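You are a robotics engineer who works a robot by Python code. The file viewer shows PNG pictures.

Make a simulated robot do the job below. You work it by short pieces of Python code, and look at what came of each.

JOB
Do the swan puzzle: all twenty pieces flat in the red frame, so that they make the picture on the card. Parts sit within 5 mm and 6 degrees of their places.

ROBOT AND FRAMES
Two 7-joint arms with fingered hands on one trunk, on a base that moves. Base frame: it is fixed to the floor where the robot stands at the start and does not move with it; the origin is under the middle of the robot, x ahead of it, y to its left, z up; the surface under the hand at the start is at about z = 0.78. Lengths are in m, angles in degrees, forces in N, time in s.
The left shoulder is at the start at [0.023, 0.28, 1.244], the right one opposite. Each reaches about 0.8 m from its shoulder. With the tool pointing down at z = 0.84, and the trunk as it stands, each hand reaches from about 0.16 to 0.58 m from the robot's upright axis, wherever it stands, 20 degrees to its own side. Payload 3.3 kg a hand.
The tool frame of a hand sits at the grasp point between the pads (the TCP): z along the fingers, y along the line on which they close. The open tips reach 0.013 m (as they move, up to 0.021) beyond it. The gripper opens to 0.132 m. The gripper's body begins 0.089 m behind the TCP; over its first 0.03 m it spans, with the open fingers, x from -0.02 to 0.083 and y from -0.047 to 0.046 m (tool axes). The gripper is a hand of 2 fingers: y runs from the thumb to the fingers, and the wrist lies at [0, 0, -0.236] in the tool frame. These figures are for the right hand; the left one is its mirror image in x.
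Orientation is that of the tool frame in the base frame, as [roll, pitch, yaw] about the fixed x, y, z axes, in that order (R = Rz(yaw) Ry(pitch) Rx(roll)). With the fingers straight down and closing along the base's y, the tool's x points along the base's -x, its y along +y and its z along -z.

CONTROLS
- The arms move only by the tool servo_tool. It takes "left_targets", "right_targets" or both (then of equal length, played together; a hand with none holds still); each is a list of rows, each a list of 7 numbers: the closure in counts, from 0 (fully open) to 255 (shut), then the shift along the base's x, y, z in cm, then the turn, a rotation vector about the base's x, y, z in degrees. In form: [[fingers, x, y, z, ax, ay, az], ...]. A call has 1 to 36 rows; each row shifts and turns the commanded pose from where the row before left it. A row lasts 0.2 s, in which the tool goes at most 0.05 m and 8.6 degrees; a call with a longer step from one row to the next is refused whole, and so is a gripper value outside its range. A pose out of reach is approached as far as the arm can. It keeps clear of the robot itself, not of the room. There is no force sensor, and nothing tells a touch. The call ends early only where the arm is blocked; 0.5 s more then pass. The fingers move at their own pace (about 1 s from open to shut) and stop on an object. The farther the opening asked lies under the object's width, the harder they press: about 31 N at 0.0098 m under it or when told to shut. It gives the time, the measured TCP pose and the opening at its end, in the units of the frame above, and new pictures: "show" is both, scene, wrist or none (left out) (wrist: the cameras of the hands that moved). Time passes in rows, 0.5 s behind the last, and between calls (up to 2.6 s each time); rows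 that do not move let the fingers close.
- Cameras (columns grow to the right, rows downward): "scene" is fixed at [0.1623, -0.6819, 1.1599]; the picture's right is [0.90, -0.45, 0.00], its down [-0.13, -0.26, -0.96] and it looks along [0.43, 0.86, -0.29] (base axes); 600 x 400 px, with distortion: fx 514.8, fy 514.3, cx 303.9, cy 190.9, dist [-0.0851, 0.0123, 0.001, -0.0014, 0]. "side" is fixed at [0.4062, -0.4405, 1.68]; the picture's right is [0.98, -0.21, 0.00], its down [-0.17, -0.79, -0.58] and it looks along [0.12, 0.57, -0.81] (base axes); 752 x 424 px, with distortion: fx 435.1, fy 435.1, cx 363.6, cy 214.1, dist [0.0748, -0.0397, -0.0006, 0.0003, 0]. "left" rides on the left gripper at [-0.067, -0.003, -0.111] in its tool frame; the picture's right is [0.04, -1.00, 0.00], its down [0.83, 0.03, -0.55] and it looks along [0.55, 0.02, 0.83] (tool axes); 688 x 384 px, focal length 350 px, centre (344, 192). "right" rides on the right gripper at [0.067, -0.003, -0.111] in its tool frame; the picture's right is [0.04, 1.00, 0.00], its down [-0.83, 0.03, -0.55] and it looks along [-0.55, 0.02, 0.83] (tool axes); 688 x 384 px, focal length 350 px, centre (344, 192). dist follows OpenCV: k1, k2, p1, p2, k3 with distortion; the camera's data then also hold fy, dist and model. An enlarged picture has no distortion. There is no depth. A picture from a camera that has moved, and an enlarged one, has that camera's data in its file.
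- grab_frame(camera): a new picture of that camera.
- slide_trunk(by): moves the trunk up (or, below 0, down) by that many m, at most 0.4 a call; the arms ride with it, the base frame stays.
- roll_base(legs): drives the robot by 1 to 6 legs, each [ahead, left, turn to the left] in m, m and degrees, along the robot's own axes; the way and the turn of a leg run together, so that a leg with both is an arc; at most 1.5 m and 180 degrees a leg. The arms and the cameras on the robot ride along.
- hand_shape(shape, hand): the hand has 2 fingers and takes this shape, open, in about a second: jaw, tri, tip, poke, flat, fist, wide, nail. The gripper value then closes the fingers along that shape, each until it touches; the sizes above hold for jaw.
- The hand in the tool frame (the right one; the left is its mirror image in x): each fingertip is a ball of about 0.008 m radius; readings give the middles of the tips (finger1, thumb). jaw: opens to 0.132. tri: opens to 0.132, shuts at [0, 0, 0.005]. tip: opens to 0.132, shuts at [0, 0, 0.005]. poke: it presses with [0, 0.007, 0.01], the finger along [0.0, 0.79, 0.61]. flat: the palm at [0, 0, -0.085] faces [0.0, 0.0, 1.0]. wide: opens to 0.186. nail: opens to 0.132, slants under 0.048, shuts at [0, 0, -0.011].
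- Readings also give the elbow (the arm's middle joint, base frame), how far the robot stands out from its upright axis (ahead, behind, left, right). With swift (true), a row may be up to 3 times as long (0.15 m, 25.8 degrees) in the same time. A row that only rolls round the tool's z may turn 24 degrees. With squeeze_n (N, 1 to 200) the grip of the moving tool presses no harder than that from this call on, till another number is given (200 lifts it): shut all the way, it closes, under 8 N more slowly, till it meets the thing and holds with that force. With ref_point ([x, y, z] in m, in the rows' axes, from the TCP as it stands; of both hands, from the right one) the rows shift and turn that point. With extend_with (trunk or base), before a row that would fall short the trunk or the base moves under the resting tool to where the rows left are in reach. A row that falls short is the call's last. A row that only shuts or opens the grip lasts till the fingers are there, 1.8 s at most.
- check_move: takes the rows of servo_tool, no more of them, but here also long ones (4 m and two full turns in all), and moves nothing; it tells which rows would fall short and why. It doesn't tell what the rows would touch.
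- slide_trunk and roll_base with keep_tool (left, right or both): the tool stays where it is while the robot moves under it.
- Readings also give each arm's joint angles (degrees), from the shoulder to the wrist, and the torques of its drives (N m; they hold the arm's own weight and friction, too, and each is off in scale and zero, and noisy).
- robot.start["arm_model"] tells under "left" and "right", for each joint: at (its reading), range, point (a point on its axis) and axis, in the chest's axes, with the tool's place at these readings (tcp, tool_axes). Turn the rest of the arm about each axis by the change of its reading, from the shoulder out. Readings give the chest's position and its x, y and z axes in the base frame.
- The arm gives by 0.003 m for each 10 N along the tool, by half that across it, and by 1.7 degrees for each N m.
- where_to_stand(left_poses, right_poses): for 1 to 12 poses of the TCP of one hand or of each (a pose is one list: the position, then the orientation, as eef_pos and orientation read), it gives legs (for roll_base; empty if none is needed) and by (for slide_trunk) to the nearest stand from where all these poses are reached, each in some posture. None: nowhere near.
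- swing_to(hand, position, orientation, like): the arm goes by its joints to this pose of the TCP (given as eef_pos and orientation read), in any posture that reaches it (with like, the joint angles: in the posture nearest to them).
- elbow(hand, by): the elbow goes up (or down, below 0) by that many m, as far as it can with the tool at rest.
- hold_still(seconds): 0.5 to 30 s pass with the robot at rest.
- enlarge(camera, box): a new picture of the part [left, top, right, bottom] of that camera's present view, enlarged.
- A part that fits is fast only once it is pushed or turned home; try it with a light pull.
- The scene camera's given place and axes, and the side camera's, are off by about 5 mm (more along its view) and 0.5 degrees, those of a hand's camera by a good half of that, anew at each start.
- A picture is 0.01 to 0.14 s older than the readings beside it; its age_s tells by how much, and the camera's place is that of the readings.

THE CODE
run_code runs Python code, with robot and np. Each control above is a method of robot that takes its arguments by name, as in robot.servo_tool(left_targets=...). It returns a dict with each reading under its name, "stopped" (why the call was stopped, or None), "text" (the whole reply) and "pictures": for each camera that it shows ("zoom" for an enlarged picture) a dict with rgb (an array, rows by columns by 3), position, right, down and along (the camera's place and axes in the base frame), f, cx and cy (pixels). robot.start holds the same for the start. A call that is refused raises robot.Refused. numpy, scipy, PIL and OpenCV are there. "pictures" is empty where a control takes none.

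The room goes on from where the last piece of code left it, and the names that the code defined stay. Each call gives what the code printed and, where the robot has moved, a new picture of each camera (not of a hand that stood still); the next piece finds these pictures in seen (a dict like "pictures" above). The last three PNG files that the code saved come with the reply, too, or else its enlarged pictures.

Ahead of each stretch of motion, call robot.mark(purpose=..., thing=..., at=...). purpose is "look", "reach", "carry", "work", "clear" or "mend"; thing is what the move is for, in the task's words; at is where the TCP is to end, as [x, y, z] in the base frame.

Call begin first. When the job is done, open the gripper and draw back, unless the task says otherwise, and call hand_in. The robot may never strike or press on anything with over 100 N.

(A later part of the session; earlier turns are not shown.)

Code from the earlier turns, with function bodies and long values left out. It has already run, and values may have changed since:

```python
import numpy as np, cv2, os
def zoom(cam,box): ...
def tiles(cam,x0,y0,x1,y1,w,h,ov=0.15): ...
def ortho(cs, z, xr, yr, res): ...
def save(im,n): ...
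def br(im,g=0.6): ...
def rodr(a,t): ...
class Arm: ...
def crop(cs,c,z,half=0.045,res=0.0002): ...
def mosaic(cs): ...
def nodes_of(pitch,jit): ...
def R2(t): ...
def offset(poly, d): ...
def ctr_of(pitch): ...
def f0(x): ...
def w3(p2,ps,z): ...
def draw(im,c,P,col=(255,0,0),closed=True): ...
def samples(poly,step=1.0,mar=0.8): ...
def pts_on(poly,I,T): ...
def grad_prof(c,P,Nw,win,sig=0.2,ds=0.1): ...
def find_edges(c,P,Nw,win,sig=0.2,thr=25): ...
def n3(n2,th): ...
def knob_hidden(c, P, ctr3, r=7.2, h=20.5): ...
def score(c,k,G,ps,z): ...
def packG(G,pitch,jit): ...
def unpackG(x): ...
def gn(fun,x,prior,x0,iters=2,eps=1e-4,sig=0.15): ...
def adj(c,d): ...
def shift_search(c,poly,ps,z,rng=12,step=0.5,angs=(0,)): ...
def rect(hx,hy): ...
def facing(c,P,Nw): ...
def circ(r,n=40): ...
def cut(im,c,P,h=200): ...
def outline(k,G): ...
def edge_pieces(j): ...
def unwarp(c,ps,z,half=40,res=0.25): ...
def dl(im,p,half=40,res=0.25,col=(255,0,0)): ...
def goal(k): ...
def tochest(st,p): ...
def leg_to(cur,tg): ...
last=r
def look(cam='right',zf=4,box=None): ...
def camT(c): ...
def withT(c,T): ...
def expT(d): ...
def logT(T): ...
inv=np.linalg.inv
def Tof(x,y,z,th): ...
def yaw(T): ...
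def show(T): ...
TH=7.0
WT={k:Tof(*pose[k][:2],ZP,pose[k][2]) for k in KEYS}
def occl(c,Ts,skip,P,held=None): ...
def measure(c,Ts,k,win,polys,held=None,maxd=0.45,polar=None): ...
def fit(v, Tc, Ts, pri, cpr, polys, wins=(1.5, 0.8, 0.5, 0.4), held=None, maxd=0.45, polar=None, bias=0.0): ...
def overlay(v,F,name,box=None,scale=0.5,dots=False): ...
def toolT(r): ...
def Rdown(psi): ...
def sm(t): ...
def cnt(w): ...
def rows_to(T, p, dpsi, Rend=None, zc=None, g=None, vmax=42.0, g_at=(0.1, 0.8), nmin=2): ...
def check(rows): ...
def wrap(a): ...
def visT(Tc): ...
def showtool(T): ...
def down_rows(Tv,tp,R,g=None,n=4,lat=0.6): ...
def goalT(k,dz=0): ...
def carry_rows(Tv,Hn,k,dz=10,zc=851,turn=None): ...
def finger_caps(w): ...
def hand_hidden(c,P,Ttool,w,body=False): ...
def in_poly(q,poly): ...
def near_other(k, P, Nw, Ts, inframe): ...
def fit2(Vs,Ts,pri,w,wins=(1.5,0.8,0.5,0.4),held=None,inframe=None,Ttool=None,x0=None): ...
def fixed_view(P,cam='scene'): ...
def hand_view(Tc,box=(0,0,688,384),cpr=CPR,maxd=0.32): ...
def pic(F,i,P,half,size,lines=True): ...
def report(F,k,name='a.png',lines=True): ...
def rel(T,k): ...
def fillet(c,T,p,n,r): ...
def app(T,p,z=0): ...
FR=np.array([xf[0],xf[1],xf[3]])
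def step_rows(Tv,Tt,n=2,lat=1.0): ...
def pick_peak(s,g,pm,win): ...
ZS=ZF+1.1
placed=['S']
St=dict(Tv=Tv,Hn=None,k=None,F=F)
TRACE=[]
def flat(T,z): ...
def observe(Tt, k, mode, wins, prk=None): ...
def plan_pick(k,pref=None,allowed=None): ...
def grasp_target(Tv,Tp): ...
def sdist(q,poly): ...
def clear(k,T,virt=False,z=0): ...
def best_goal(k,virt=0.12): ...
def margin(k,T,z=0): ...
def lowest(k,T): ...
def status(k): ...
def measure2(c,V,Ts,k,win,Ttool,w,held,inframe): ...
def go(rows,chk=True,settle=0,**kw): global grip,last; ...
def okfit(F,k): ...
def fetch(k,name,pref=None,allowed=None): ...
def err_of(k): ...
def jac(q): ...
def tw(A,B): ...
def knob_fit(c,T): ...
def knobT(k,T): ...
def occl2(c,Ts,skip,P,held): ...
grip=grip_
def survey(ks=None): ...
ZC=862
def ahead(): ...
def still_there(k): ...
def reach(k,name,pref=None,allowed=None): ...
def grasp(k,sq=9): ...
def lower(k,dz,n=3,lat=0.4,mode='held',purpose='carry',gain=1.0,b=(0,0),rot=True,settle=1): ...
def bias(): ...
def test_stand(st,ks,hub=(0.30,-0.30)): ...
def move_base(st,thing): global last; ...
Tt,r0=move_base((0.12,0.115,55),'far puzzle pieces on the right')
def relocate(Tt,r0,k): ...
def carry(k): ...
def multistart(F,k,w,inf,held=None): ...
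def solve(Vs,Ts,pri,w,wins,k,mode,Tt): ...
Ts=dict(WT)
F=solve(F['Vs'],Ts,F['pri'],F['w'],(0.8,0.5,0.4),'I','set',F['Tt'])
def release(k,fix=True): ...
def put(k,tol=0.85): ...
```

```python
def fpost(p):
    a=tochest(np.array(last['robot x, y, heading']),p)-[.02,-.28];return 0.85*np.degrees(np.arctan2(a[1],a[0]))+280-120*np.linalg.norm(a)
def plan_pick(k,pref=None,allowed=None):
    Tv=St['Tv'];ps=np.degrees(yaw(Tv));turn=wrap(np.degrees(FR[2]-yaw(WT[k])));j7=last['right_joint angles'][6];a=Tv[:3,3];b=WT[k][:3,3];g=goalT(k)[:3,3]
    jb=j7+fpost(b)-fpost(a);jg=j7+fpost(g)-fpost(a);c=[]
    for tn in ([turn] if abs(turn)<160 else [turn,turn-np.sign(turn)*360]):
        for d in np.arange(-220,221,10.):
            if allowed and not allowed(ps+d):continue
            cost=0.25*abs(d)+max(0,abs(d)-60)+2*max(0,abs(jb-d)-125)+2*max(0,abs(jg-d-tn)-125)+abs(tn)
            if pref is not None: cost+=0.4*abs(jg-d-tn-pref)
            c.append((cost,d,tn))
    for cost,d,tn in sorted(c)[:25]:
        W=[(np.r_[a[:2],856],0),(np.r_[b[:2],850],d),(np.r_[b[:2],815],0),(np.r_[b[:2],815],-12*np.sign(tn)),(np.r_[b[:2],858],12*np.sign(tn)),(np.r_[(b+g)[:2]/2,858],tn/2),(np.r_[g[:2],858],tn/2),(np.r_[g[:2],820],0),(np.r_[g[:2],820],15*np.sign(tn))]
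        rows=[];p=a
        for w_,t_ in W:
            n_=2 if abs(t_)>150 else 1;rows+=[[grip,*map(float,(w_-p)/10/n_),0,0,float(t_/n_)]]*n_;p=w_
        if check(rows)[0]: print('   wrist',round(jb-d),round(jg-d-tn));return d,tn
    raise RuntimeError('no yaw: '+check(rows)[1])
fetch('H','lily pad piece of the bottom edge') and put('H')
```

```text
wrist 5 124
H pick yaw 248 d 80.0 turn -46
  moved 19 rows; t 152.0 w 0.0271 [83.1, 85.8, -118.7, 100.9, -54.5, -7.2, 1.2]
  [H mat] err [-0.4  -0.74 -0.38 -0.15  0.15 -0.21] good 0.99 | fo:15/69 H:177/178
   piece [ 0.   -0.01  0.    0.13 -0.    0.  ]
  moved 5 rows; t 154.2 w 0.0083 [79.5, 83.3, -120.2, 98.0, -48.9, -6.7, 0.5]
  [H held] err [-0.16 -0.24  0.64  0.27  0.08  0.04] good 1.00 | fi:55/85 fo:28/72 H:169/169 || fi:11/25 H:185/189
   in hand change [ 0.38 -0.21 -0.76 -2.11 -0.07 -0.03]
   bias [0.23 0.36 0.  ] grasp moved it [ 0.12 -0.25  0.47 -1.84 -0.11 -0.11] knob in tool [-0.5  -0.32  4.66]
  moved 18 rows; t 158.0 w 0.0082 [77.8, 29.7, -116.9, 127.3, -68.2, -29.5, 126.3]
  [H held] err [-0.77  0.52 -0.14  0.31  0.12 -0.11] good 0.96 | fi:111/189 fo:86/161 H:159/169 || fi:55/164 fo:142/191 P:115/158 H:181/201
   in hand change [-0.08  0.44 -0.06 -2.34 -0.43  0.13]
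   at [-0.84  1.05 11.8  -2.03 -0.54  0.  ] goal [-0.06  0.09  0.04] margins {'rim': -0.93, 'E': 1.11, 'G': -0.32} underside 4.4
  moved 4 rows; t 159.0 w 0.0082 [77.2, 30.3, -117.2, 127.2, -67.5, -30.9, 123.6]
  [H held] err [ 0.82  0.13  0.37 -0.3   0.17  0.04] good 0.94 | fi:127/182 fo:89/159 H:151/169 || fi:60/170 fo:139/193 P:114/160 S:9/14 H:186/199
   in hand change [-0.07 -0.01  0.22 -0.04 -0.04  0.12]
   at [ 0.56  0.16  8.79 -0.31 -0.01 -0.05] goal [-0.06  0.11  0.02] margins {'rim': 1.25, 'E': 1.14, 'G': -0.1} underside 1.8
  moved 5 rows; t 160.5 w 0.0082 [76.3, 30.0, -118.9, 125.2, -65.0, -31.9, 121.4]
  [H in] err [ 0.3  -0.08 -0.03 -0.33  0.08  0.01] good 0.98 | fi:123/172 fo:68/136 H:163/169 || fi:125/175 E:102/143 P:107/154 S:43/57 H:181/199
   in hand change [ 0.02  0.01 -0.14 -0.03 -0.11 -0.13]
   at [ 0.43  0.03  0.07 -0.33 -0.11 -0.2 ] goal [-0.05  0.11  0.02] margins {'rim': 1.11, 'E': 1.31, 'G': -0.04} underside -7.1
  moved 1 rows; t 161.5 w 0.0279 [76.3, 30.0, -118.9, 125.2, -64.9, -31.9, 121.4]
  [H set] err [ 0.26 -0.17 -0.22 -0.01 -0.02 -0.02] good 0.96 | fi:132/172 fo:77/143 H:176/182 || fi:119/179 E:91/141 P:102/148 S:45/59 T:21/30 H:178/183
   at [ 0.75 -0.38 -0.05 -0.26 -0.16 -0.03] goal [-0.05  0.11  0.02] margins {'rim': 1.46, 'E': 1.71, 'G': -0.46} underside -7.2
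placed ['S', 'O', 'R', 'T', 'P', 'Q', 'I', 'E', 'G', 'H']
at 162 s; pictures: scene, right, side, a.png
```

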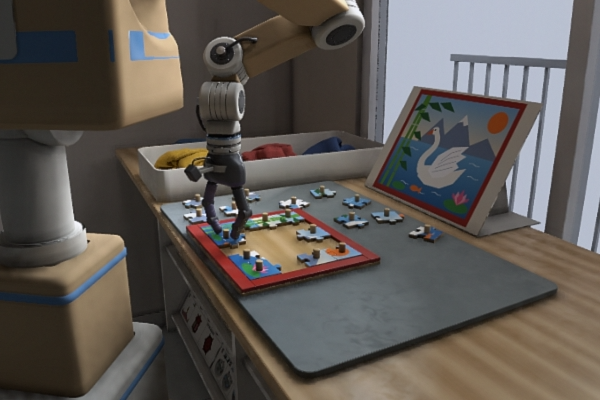

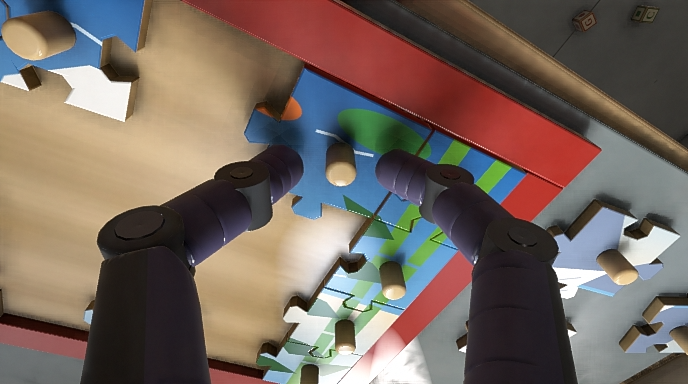

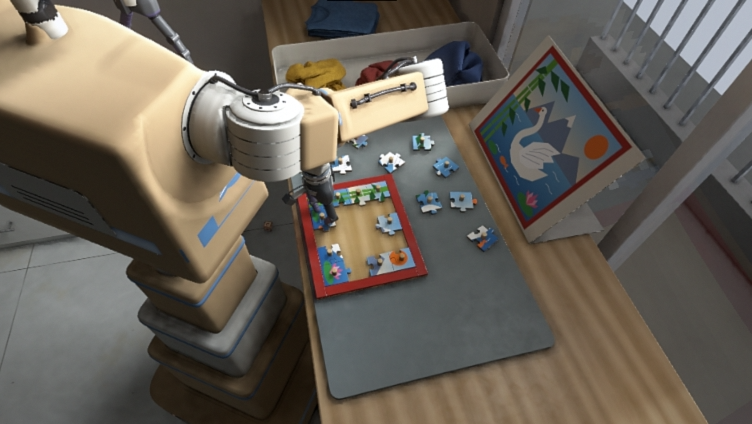

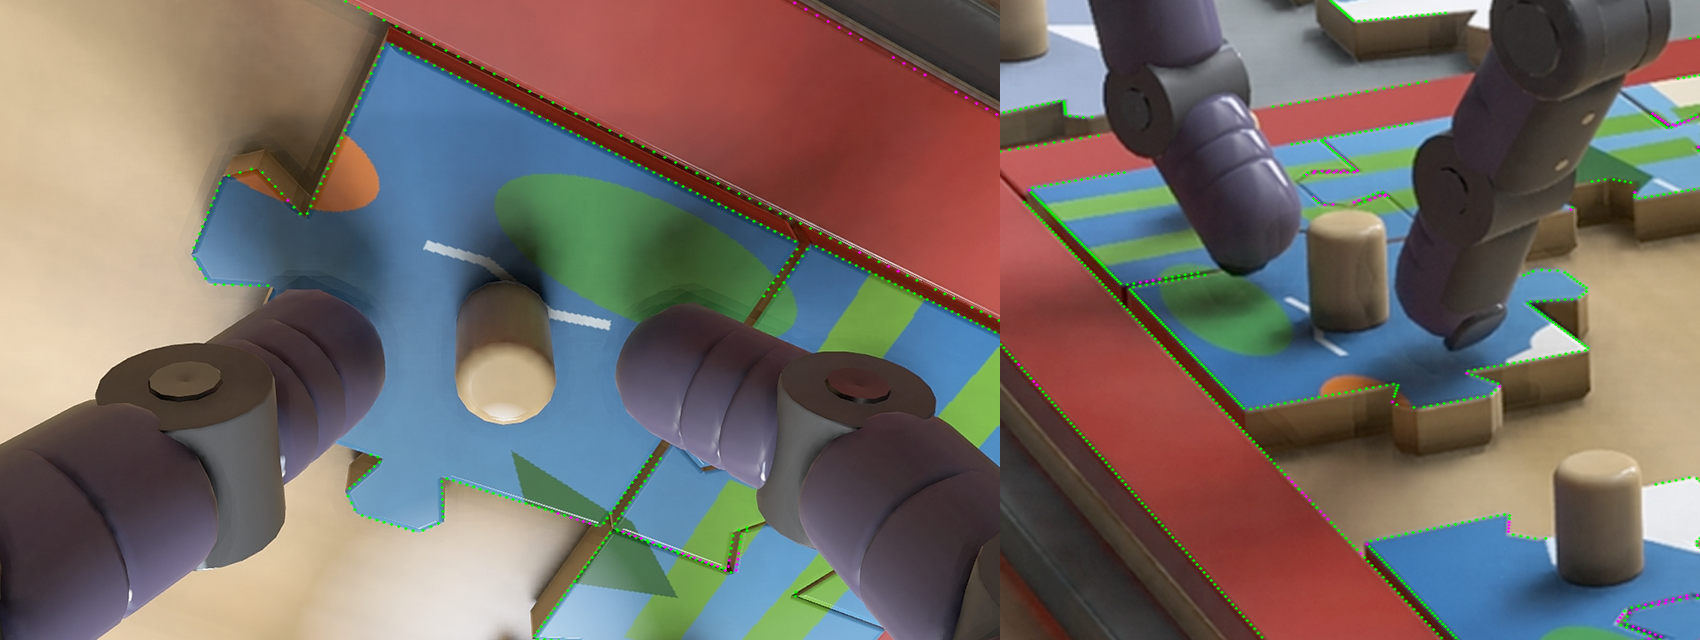

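```python
fetch('F','swan neck piece',pref=70) and put('F')
```

```text
wrist 35 76
F pick yaw -125 d 30.0 turn 3
  moved 16 rows; t 165.0 w 0.0279 [87.3, 52.6, -122.3, 82.1, -54.7, 2.7, 30.7]
  [F mat] err [ 0.23  0.42 -0.6   0.35 -0.33  0.27] good 0.92 | fi:59/84 fo:87/121 B:184/240 F:210/210
   piece [ 0.13 -0.11  0.    0.01 -0.    0.  ]
  moved 5 rows; t 167.7 w 0.0096 [83.9, 50.6, -122.4, 79.0, -52.5, 2.5, 30.3]
  [F held] err [-0.94 -1.27  0.1   0.02 -0.22 -0.43] good 0.93 | fo:73/114 B:112/141 F:168/170 || fi:22/92 F:176/183
   in hand change [ 2.33  0.8   0.31  1.54  0.09 -0.32]
   bias [0.14 0.18 0.  ] grasp moved it [ 1.36 -0.61  1.01  1.55 -0.34 -0.1 ] knob in tool [-2.09 -1.45  3.58]
  moved 14 rows; t 170.6 w 0.0095 [80.6, 39.5, -118.5, 122.1, -61.9, -24.6, 76.5]
  [F held] err [-0.6   1.57  0.94 -0.23  0.47  0.28] good 0.97 | fi:69/187 F:168/170 || fi:78/156 E:39/93 G:114/145 P:98/130 T:139/196 F:175/183
   updated {'Q': [-0.27, -0.02, -0.1], 'G': [0.21, 0.1, 0.26]}
   in hand change [-0.06  0.31 -0.26  0.32  0.36  0.87]
   at [-0.17  1.99 12.7   0.45  0.63  0.4 ] goal [ 0.33 -0.07  0.41] margins {'E': -0.77, 'G': 0.06, 'H': -1.83, 'P': 0.8} underside 5.2
  moved 4 rows; t 172.1 w 0.0095 [81.6, 38.5, -120.3, 121.9, -61.1, -24.1, 77.1]
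  [F held] err [-0.24 -0.49 -0.03  0.03 -0.24 -0.05] good 0.97 | fi:56/186 fo:131/199 F:169/170 || fi:79/161 E:38/90 G:114/145 P:107/147 T:140/192 F:156/183
   in hand change [-0.05 -0.04  0.16  0.01 -0.09  0.05]
   at [-0.19 -0.5   8.32  0.46 -0.13  0.28] goal [ 0.27 -0.04  0.44] margins {'E': 0.28, 'G': 1.76, 'H': -0.16, 'P': 1.85} underside 1.1
  moved 5 rows; t 173.3 w 0.0097 [80.3, 38.4, -120.5, 120.3, -60.0, -24.7, 75.7]
  [F in] err [ 0.41 -0.23 -0.24  0.02 -0.03  0.01] good 0.96 | fi:57/178 F:169/170 || fi:89/167 E:53/119 G:112/145 H:115/244 P:95/151 T:107/166 F:122/182
   updated {'T': [-1.1, 0.43, 0.14], 'E': [0.2, 0.21, 0.88], 'H': [0.83, -0.59, -0.17]}
   in hand change [ 0.02  0.11  0.   -0.02  0.18 -0.32]
   at [ 0.57 -0.29  0.01  0.45  0.06 -0.01] goal [ 0.46 -0.25  0.05] margins {'E': 0.4, 'G': 1.65, 'H': 0.21, 'P': 1.42} underside -7.0
  moved 1 rows; t 174.3 w 0.0289 [80.3, 38.5, -120.5, 120.3, -60.0, -24.8, 75.5]
  [F set] err [ 0.36 -0.34 -0.26  0.02  0.01  0.01] good 0.97 | fi:54/176 F:198/200 || fi:89/162 E:68/144 G:104/137 H:118/244 P:97/164 S:0/10 T:92/150 F:109/168
   at [ 0.73 -0.33 -0.06  0.46  0.09  0.05] goal [ 0.46 -0.25  0.04] margins {'E': 0.51, 'G': 1.74, 'H': 0.39, 'P': 1.45} underside -7.1
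placed ['S', 'O', 'R', 'T', 'P', 'Q', 'I', 'E', 'G', 'H', 'F']
at 174 s; pictures: scene, right, side, a.png
```

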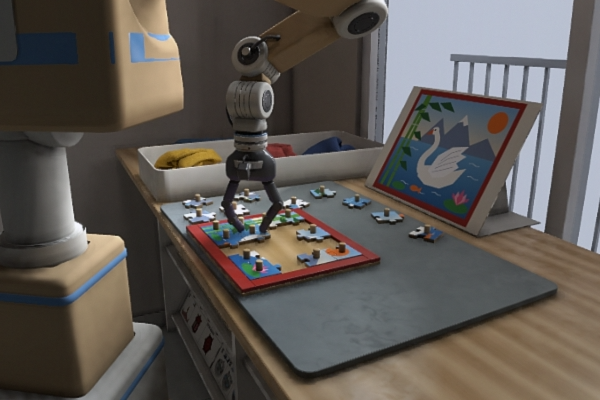

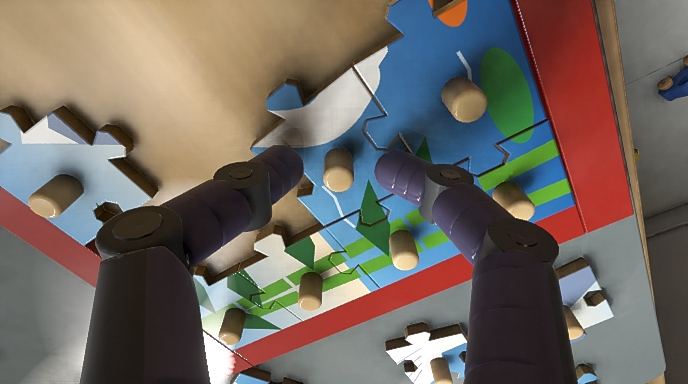

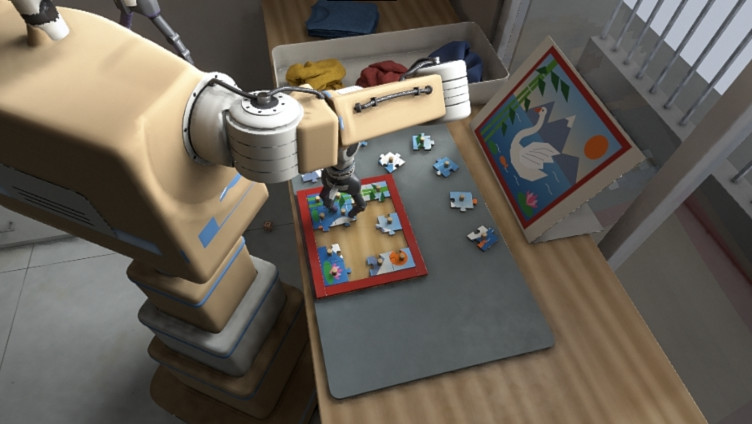

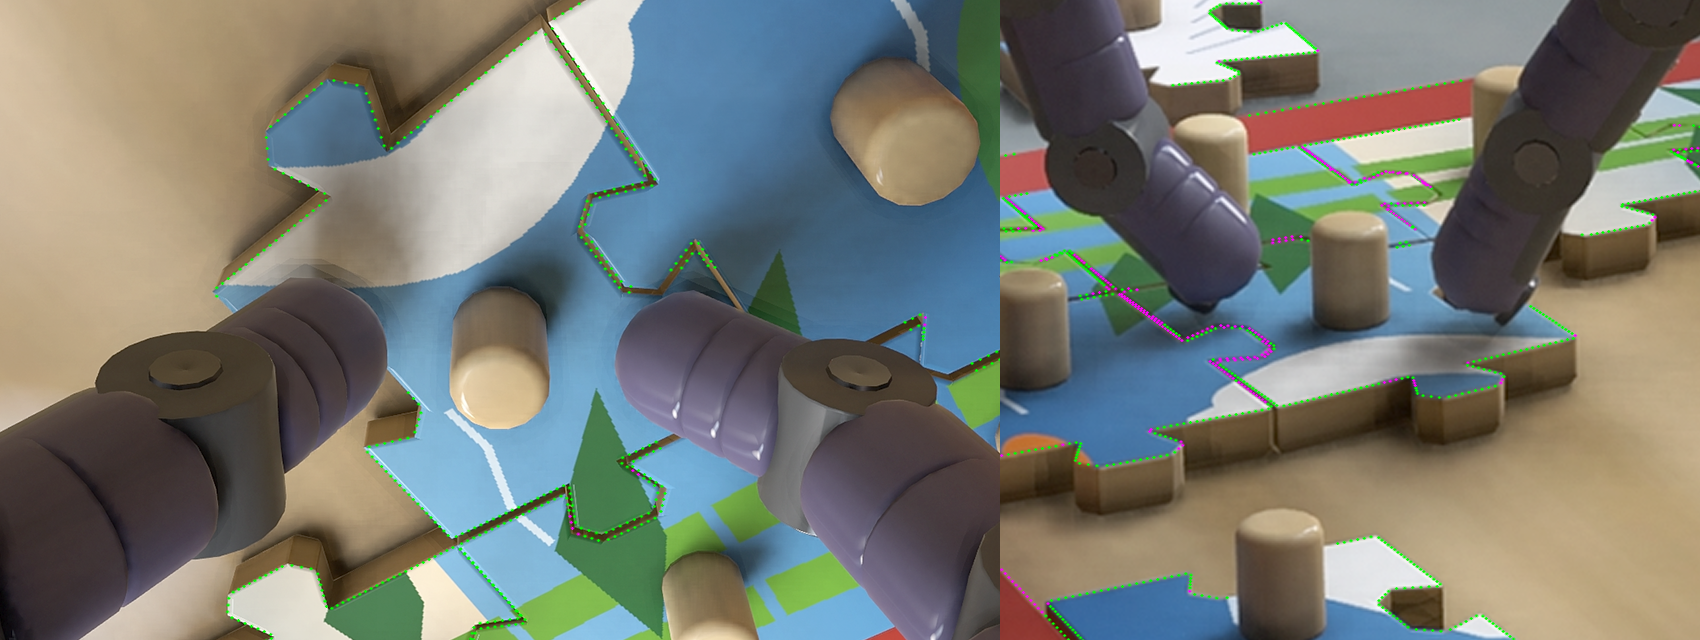

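```python
def put(k,tol=0.85,b2=(0,0)):
    for it in range(3):
        e=err_of(k)
        if it and e[0]<tol and e[1]<0.6 and e[2]<0.9: break
        if it==2: report(St['F'],k);print('STOP: not in line');return False
        F=lower(k,TH+(1.2 if it==0 else 0.5),n=3 if it==0 else 2,lat=0.5,settle=1,gain=0.92 if it==0 else 0.6,b=bias()*0.5 if it==0 else (0,0),rot=it==0 or e[1]>0.4 or e[2]>0.7)
        if not okfit(F,k): report(F,k);print('STOP: fit');return False
    e=err_of(k);F=lower(k,0.35,n=4,lat=0.25,mode='in',rot=e[1]>0.3 or e[2]>0.5,gain=0.75,b=np.array(b2));r_=rel(St['Tp'],k)
    if not(okfit(F,k) and r_[2]<1.3 and np.abs(r_[4:]).max()<1.5): report(F,k);print('STOP: not down');return False
    F=release(k);report(F,k);print('placed',placed);return True
print({k:rel(WT[k],k)[[0,1,3]].tolist() for k in placed})
fetch('D','fish piece of the bottom edge') and put('D',b2=(0.3,-0.2))
```

```text
{'S': [-0.3, -0.29, -0.17], 'O': [-0.45, -0.26, -0.28], 'R': [0.32, 0.3, -0.17], 'T': [-1.11, 0.42, 0.19], 'P': [-0.35, 0.63, 0.15], 'Q': [-0.23, 0.06, -0.1], 'I': [0.33, 0.75, 0.49], 'E': [0.21, 0.19, 0.94], 'G': [0.29, 0.03, 0.3], 'H': [0.83, -0.58, -0.13], 'F': [0.73, -0.33, 0.46]}
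   wrist -72 126
D pick yaw -43 d 80.0 turn -117
  moved 19 rows; t 178.6 w 0.0266 [84.9, 66.4, -123.0, 66.0, -53.6, 12.5, -77.0]
  [D mat] err [ 0.54  0.02 -0.43 -0.21 -0.3  -0.2 ] good 0.99 | D:194/194
   piece [ 0.08  0.07  0.   -0.1  -0.    0.  ]
  moved 5 rows; t 180.9 w 0.0074 [80.6, 64.9, -122.7, 63.9, -49.3, 13.3, -76.8]
  [D held] err [-0.5  -0.58  0.21  0.49 -0.16  0.27] good 1.00 | D:154/154 || D:208/221
   in hand change [-1.03  0.96 -0.29  0.03 -0.54 -0.02]
   bias [0.09 0.25 0.  ] grasp moved it [-1.23  1.67  0.52  0.51 -0.53 -0.34] knob in tool [0.43 1.35 4.17]
  moved 23 rows; t 185.8 w 0.0081 [75.0, 37.1, -120.2, 136.2, -68.3, -37.6, 130.8]
  [D held] err [ 0.5   2.03  0.67 -0.06 -0.21 -0.52] good 0.98 | fi:219/290 fo:92/195 D:152/154 || fi:121/189 P:116/153 S:90/115 T:65/102 D:160/170
   in hand change [-0.4   0.03 -0.08  0.01  0.12 -0.27]
   at [ 0.26  1.58 12.57 -0.48 -0.4  -0.04] goal [ 0.08 -0.34 -0.38] margins {'rim': 0.87, 'F': 1.01, 'H': -1.32, 'O': -0.33} underside 5.4
  moved 4 rows; t 187.3 w 0.0081 [74.1, 37.5, -120.4, 135.7, -67.7, -38.6, 129.7]
  [D held] err [-0.09 -0.75  0.57 -0.13  0.04 -0.38] good 0.99 | fi:217/291 fo:84/194 D:151/154 || fi:120/194 P:112/144 S:79/131 T:59/102 D:133/154
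   in hand change [ 0.01  0.01 -0.06 -0.09 -0.23 -0.1 ]
   at [-0.03 -0.99  8.69 -0.6  -0.61 -0.12] goal [ 0.07 -0.35 -0.39] margins {'rim': 0.53, 'F': 2.14, 'H': 0.17, 'O': -0.13} underside 1.4
  moved 5 rows; t 188.5 w 0.0082 [71.9, 38.7, -120.4, 134.3, -65.4, -40.9, 126.0]
  [D in] err [-0.52 -0.23 -0.82 -0.16  0.09  0.43] good 0.99 | fi:151/219 fo:64/161 D:154/154 || fi:169/218 fo:153/193 E:11/22 G:84/106 H:90/115 O:142/198 P:104/137 S:138/173 T:49/96 D:101/136
   updated {'H': [0.26, -0.54, -0.7]}
   in hand change [-0.1  -0.15  0.26  0.11 -0.93 -0.06]
   at [-0.85 -0.56 -0.18 -0.44 -0.51 -0.15] goal [-0.08 -0.36 -0.33] margins {'rim': -0.23, 'F': 2.44, 'H': 0.25, 'O': 0.09} underside -7.5
  moved 1 rows; t 188.7 w 0.0082 [71.9, 38.7, -120.4, 134.2, -65.4, -40.9, 126.0]
  moved 1 rows; t 189.7 w 0.028 [71.9, 38.8, -120.4, 134.2, -65.3, -41.0, 125.9]
  [D set] err [-0.01 -0.3  -0.43 -0.01  0.01 -0.01] good 0.99 | fi:130/236 fo:54/153 D:168/170 || fi:170/220 E:20/51 F:80/125 O:137/198 P:98/132 S:135/173 T:48/96 D:98/127
   at [-0.78 -0.85 -0.17 -0.37 -0.19 -0.05] goal [-0.07 -0.35 -0.32] margins {'rim': -0.13, 'F': 2.53, 'H': 0.15, 'O': -0.01} underside -7.3
placed ['S', 'O', 'R', 'T', 'P', 'Q', 'I', 'E', 'G', 'H', 'F', 'D']
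at 190 s; pictures: scene, right, side, a.png
```

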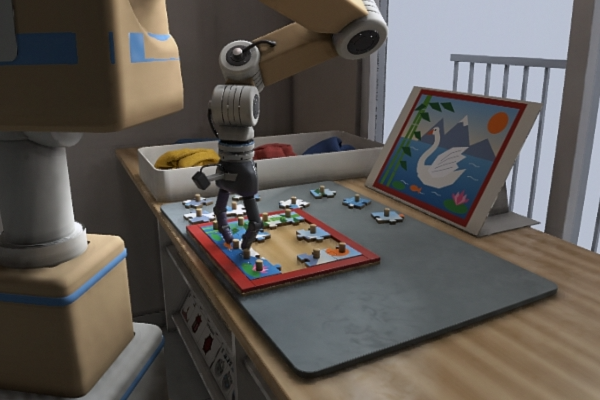

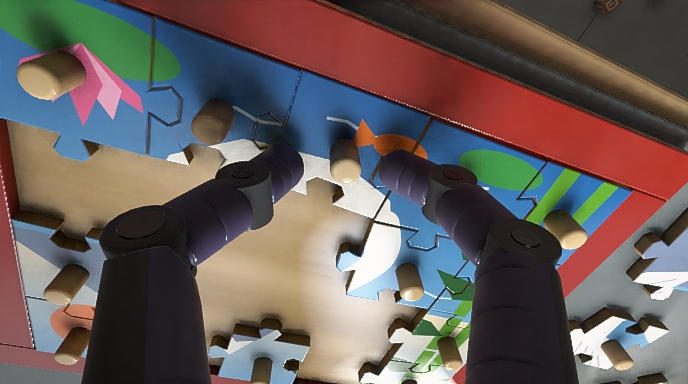

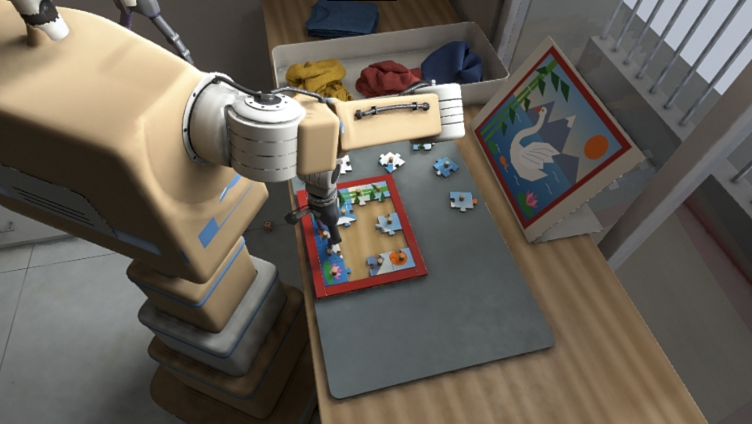

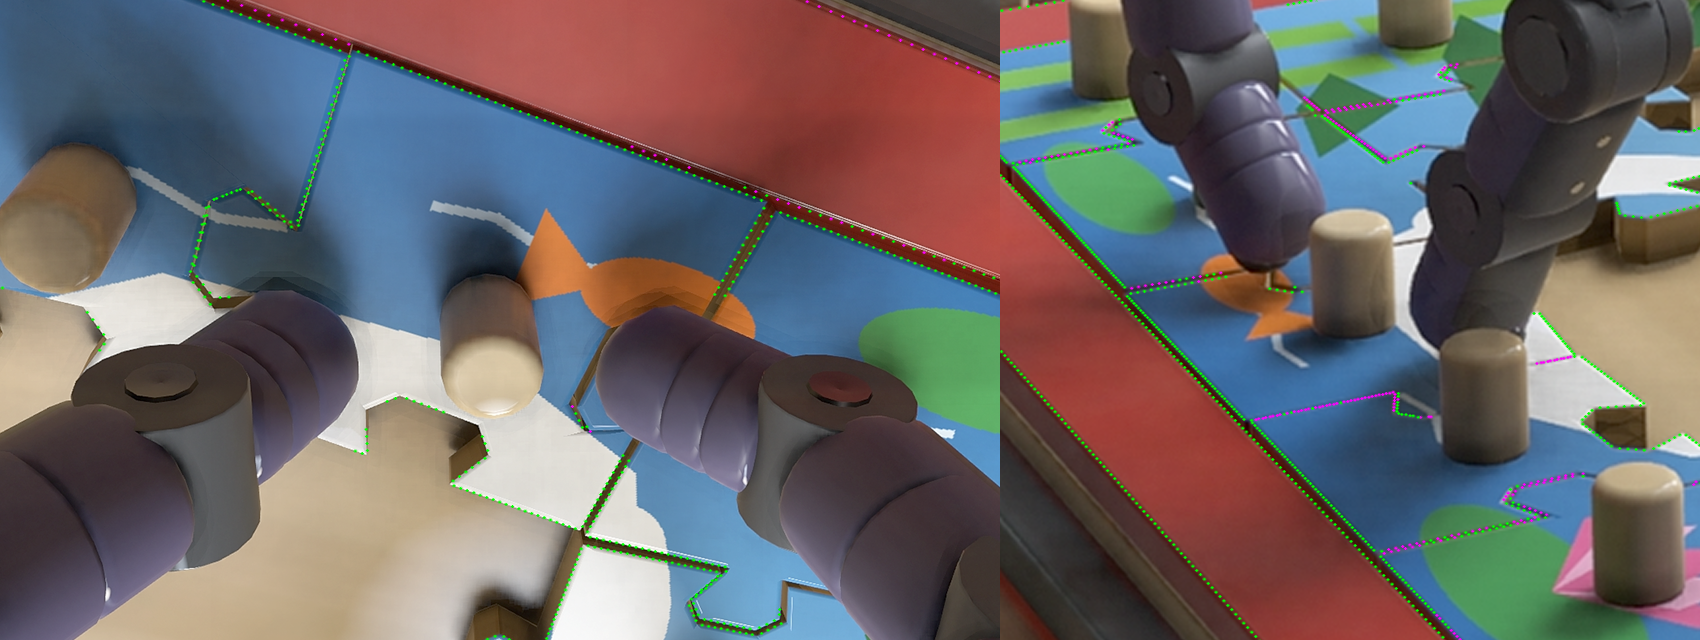

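```python
Tv=St['Tv'];tp=Tv[:3,3].copy();tp[2]=862
robot.mark(purpose='clear',thing=St['name'],at=list(tp/1000));go(rows_to(Tv,tp,0,nmin=3));r0=last
cur=np.array(last['robot x, y, heading']);st=(0.12,0.36,48);lg=leg_to(cur,st);print(np.round(lg,3))
pe=R2(np.radians(st[2]))@tochest(cur,tp)+st[:2]
robot.mark(purpose='reach',thing='puzzle pieces left of the frame',at=[*map(float,pe),0.862])
last=robot.roll_base(legs=[lg]);print(last['stopped'],last['robot x, y, heading'],r0['right_eef_pos'],last['right_eef_pos'],last['right_orientation'],last['right_joint angles'])
```

```text
moved 3 rows; t 190.8 w 0.0271 [79.4, 36.7, -119.4, 143.2, -72.5, -36.1, 139.0]
[ 0.187  0.15  -7.6  ]
None [0.119, 0.3583, 47.9] [0.4351, 0.1259, 0.8647] [0.4291, 0.3253, 0.8629] [177.7, 0.2, -167.8] [79.4, 36.8, -119.4, 143.0, -72.5, -36.0, 138.7]
at 193 s; pictures: scene, right, left, side
```

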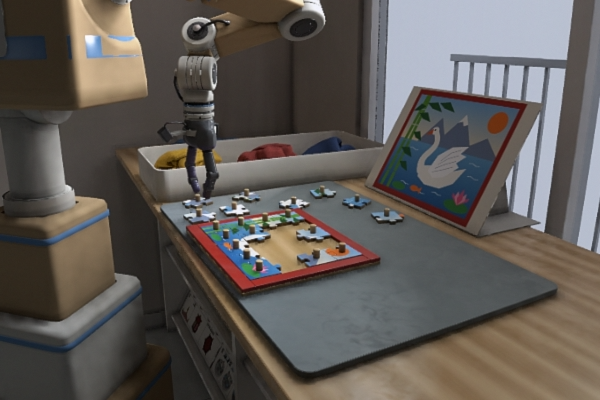

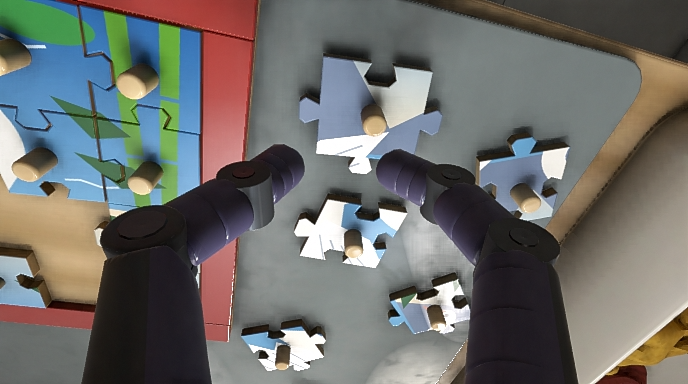

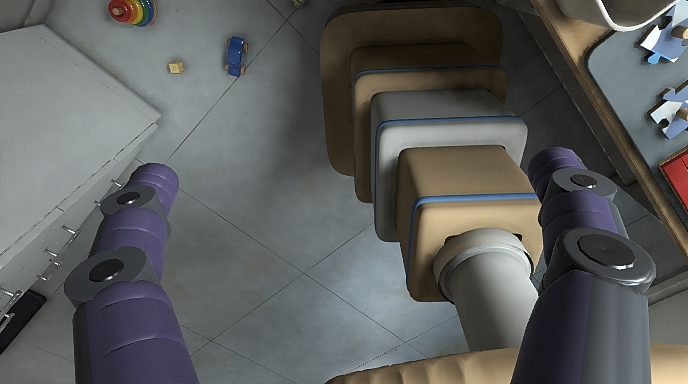

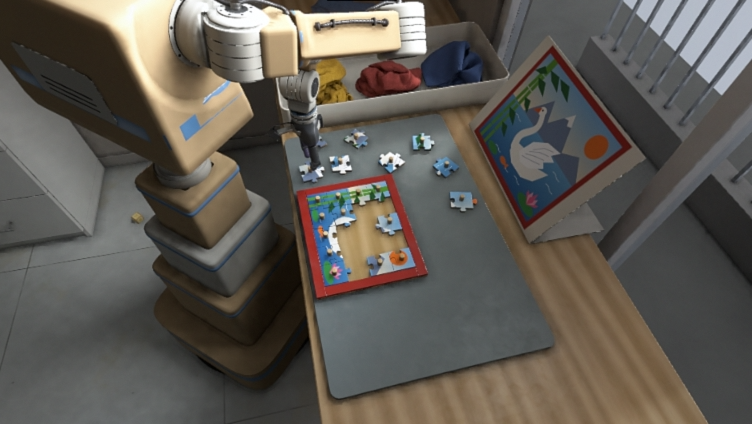

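```python
T=toolT(last);T[:3,3]+=[0.5,-1.5,-1.5]
F=observe(T,'N','mat',(4,3,2,1.2,0.8,0.5,0.4));print(showtool(St['Tv']))
if okfit(F,'N'): print(fetch('N','wing tip piece') and put('N'))
else: report(F,'N')
```

```text
[N mat] err [-0.31 -0.05  0.75 -0.15 -0.1  -0.06] good 0.97 | fo:48/93 N:239/240
   updated {'G': [0.19, 0.37, 0.24]}
[ 429.29  323.75  862.15 -167.95   -0.39    2.23]
   wrist 130 -125
N pick yaw -158 d 10.0 turn 174
  moved 4 rows; t 194.1 w 0.0279 [76.0, 32.2, -118.4, 134.1, -71.2, -33.9, 125.1]
  [N mat] err [-0.1  -1.04  0.6   0.1  -0.03 -0.04] good 0.96 | fo:35/53 M:24/40 N:208/210
   piece [ 0.04 -0.12  0.   -0.   -0.    0.  ]
  moved 5 rows; t 196.4 w 0.0081 [72.2, 33.0, -118.8, 129.3, -68.0, -36.3, 119.0]
  [N held] err [ 0.81 -0.59 -0.53 -0.07 -0.02  0.03] good 0.97 | fo:36/49 T:28/39 N:184/186 || fi:58/107 fo:93/135 D:12/23 E:95/146 F:62/118 H:135/173 N:210/223
   in hand change [0.44 0.4  0.48 0.62 1.04 0.12]
   bias [0.22 0.38 0.  ] grasp moved it [-0.29  1.08  0.55  0.55  1.01  0.1 ] knob in tool [ 0.29 -0.08  3.41]
  moved 30 rows; t 203.3 w 0.0068 [77.7, 107.7, -128.2, 126.3, -45.9, -25.2, -139.6]
  [N held] err [-0.02 -0.03  0.49 -0.03 -0.22 -0.11] good 0.99 | fi:79/168 N:181/186 || fi:84/171 E:16/42 P:139/198 T:66/130 N:196/202
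   updated {'F': [0.71, -0.2, 0.4], 'D': [-0.52, -0.72, -0.55]}
   in hand change [ 0.21 -0.13 -0.64 -0.18 -0.91 -0.25]
   at [ 0.25 -0.01 11.85 -0.12 -1.02 -0.03] goal [0.06 0.17 0.05] margins {'I': 0.57, 'Q': 1.13, 'R': 0.35} underside 4.2
  moved 4 rows; t 204.2 w 0.0068 [72.8, 106.8, -126.8, 125.7, -40.9, -24.6, -141.1]
  [N held] err [ 0.07  0.25  0.08 -0.12  0.21 -0.16] good 0.99 | fi:76/162 N:182/186 || fi:100/184 E:22/42 I:120/152 P:140/197 T:62/128 N:190/193
   in hand change [-0.01  0.01 -0.03 -0.03 -0.02  0.01]
   at [ 0.1   0.26  8.25 -0.1  -0.18 -0.2 ] goal [0.05 0.18 0.05] margins {'I': 0.77, 'Q': 0.81, 'R': 0.6} underside 1.1
  moved 5 rows; t 205.4 w 0.0068 [70.0, 104.5, -127.2, 124.2, -37.2, -24.7, -141.3]
  [N in] err [ 0.63  0.13  0.13 -0.03  0.   -0.01] good 0.99 | fi:53/135 N:184/186 || fi:123/206 E:23/42 T:48/116 N:165/173
   in hand change [ 0.07  0.01  0.12 -0.03  0.07 -0.11]
   at [ 0.76  0.32  0.6  -0.16 -0.12 -0.31] goal [0.03 0.19 0.02] margins {'I': 0.43, 'Q': 0.66, 'R': 0.32} underside -6.6
  moved 1 rows; t 206.1 w 0.0068 [70.0, 104.5, -127.5, 124.3, -36.9, -24.9, -141.3]
  moved 1 rows; t 207.2 w 0.0268 [70.0, 104.6, -127.3, 124.3, -37.0, -24.8, -141.4]
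  [N set] err [-0.6  -0.14  0.01  0.   -0.01  0.02] good 0.99 | fi:64/147 N:196/198 || fi:128/207 E:18/42 T:44/118 N:119/148
   at [-0.18  0.18  0.01  0.05  0.04 -0.02] goal [0.03 0.19 0.01] margins {'I': 0.93, 'Q': 0.96, 'R': 0.43} underside -7.0
placed ['S', 'O', 'R', 'T', 'P', 'Q', 'I', 'E', 'G', 'H', 'F', 'D', 'N']
True
at 207 s; pictures: scene, right, side, a.png
```

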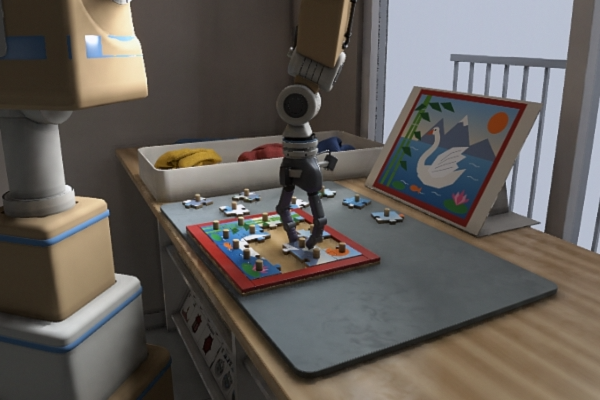

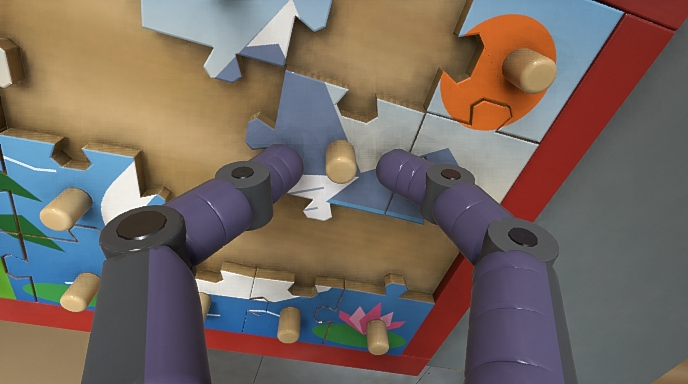

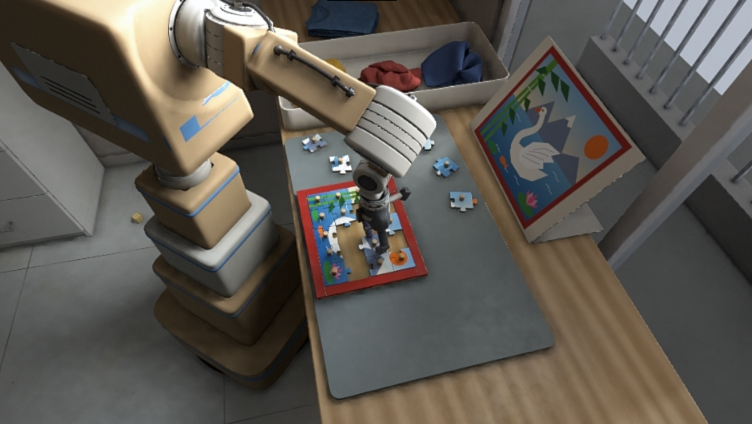

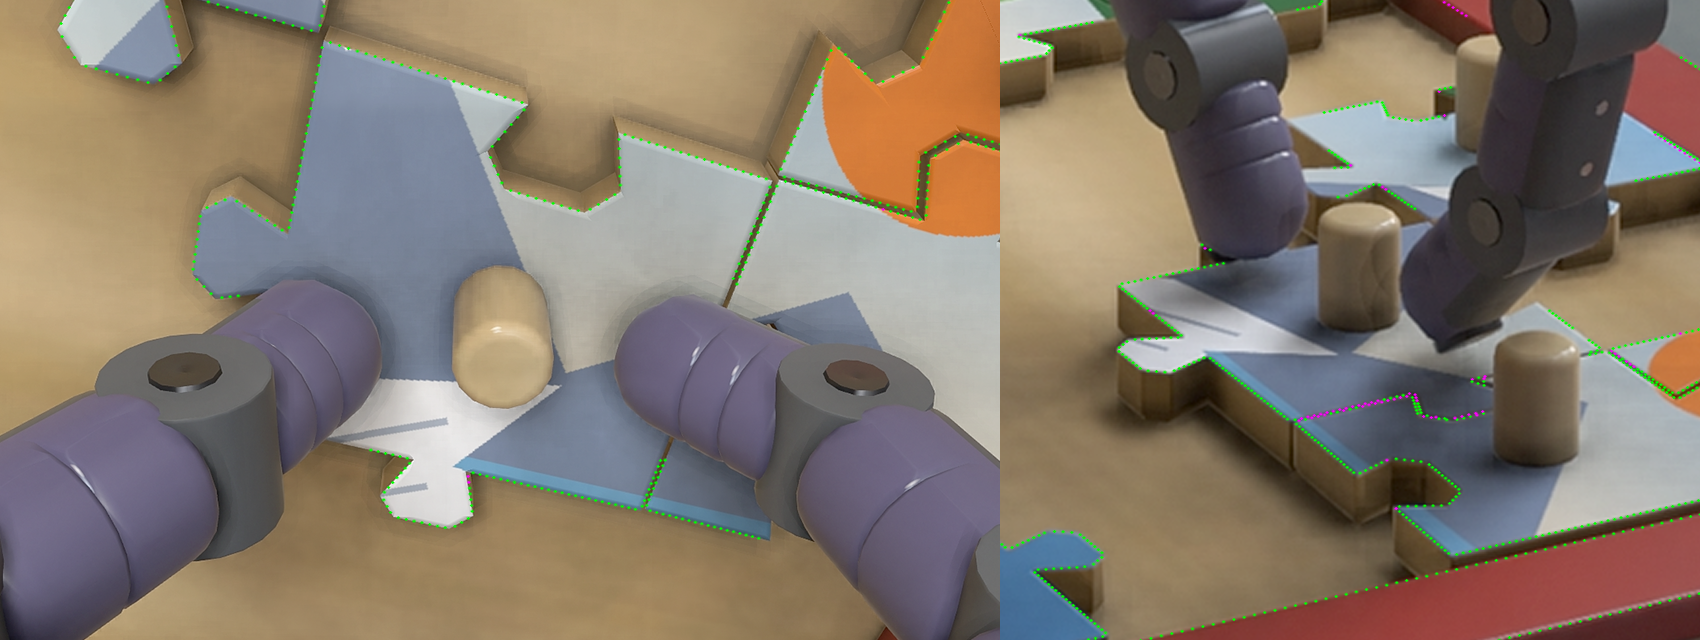

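```python
fetch('C','sky piece next to the sun',pref=-50) and put('C',tol=0.75)
```

```text
wrist -126 -49
C pick yaw -4 d -20.0 turn -74
  moved 16 rows; t 210.5 w 0.0268 [71.1, 70.6, -100.8, 60.3, -61.2, 8.5, -135.3]
  [C mat] err [ 0.24  0.2  -0.29  0.32 -0.23  0.31] good 0.99 | fo:61/107 C:186/187
   piece [-0.29 -0.31  0.    0.09 -0.    0.  ]
  moved 5 rows; t 213.1 w 0.008 [67.5, 68.6, -101.2, 57.8, -57.2, 9.3, -134.9]
  [C held] err [-0.44 -0.87  0.01 -0.09  0.21  0.1 ] good 0.97 | J:15/19 C:160/161 || C:198/208
   in hand change [ 0.4   0.06  0.14  0.74  0.84 -1.08]
   bias [0.16 0.19 0.  ] grasp moved it [-0.51  0.23  0.75  0.65  0.65 -1.24] knob in tool [-0.07 -0.14  3.73]
  moved 18 rows; t 216.8 w 0.0078 [66.5, 101.9, -113.2, 114.2, -47.0, -11.4, -46.8]
  [C held] err [-1.26 -1.18  0.21 -0.05 -0.42 -0.28] good 0.98 | fi:41/136 C:161/162 || fi:74/119 N:165/209 P:17/31 C:171/183
   in hand change [-0.14 -0.02 -0.47  0.12  0.15  0.75]
   at [-1.6  -0.87 11.74  0.25 -0.12  1.18] goal [0.   0.31 0.19] margins {'rim': 2.47, 'I': -1.47, 'N': -1.17, 'Q': -1.13, 'R': -0.32} underside 4.2
  moved 4 rows; t 217.7 w 0.0078 [66.1, 101.9, -114.4, 114.8, -44.4, -13.2, -47.0]
  [C held] err [ 0.31  0.55 -0.01  0.05  0.28  0.18] good 0.98 | fi:36/108 C:159/162 || fi:80/125 P:17/30 T:118/148 C:167/177
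   in hand change [ 0.01 -0.01  0.03  0.01 -0.02 -0.01]
   at [ 0.08  0.6   8.22  0.26  0.16 -0.29] goal [-0.02  0.27  0.14] margins {'rim': 0.6, 'I': 0.58, 'N': 0.29, 'Q': -0.07, 'R': 1.42} underside 1.0
  moved 5 rows; t 218.8 w 0.0078 [65.3, 100.5, -115.9, 113.7, -42.1, -13.4, -47.1]
  [C in] err [-0.41  0.57 -0.2  -0.03  0.01  0.  ] good 0.99 | fi:61/126 C:162/162 || fi:96/151 P:18/31 T:107/134 C:77/154
   updated {'Q': [-0.21, 0.78, 0.05], 'N': [-0.15, 0.36, 0.54]}
   in hand change [-0.   -0.07  0.16  0.01 -0.07  0.09]
   at [-0.39  0.86  0.3   0.25  0.08 -0.21] goal [-0.06  0.6   0.21] margins {'rim': 1.11, 'I': 0.33, 'N': 0.4, 'Q': 0.47, 'R': 1.55} underside -6.8
  moved 1 rows; t 219.8 w 0.027 [65.3, 100.5, -115.8, 113.8, -42.1, -13.4, -47.1]
  [C set] err [-0.16  0.09  0.09  0.03  0.   -0.01] good 0.99 | fi:69/126 C:171/171 || fi:90/168 P:18/31 T:89/116 C:120/141
   at [-0.18  1.1   0.08  0.27  0.01  0.02] goal [-0.06  0.72  0.22] margins {'rim': 0.9, 'I': 0.49, 'N': 0.5, 'Q': 0.5, 'R': 1.71} underside -6.9
placed ['S', 'O', 'R', 'T', 'P', 'Q', 'I', 'E', 'G', 'H', 'F', 'D', 'N', 'C']
at 220 s; pictures: scene, right, side, a.png
```

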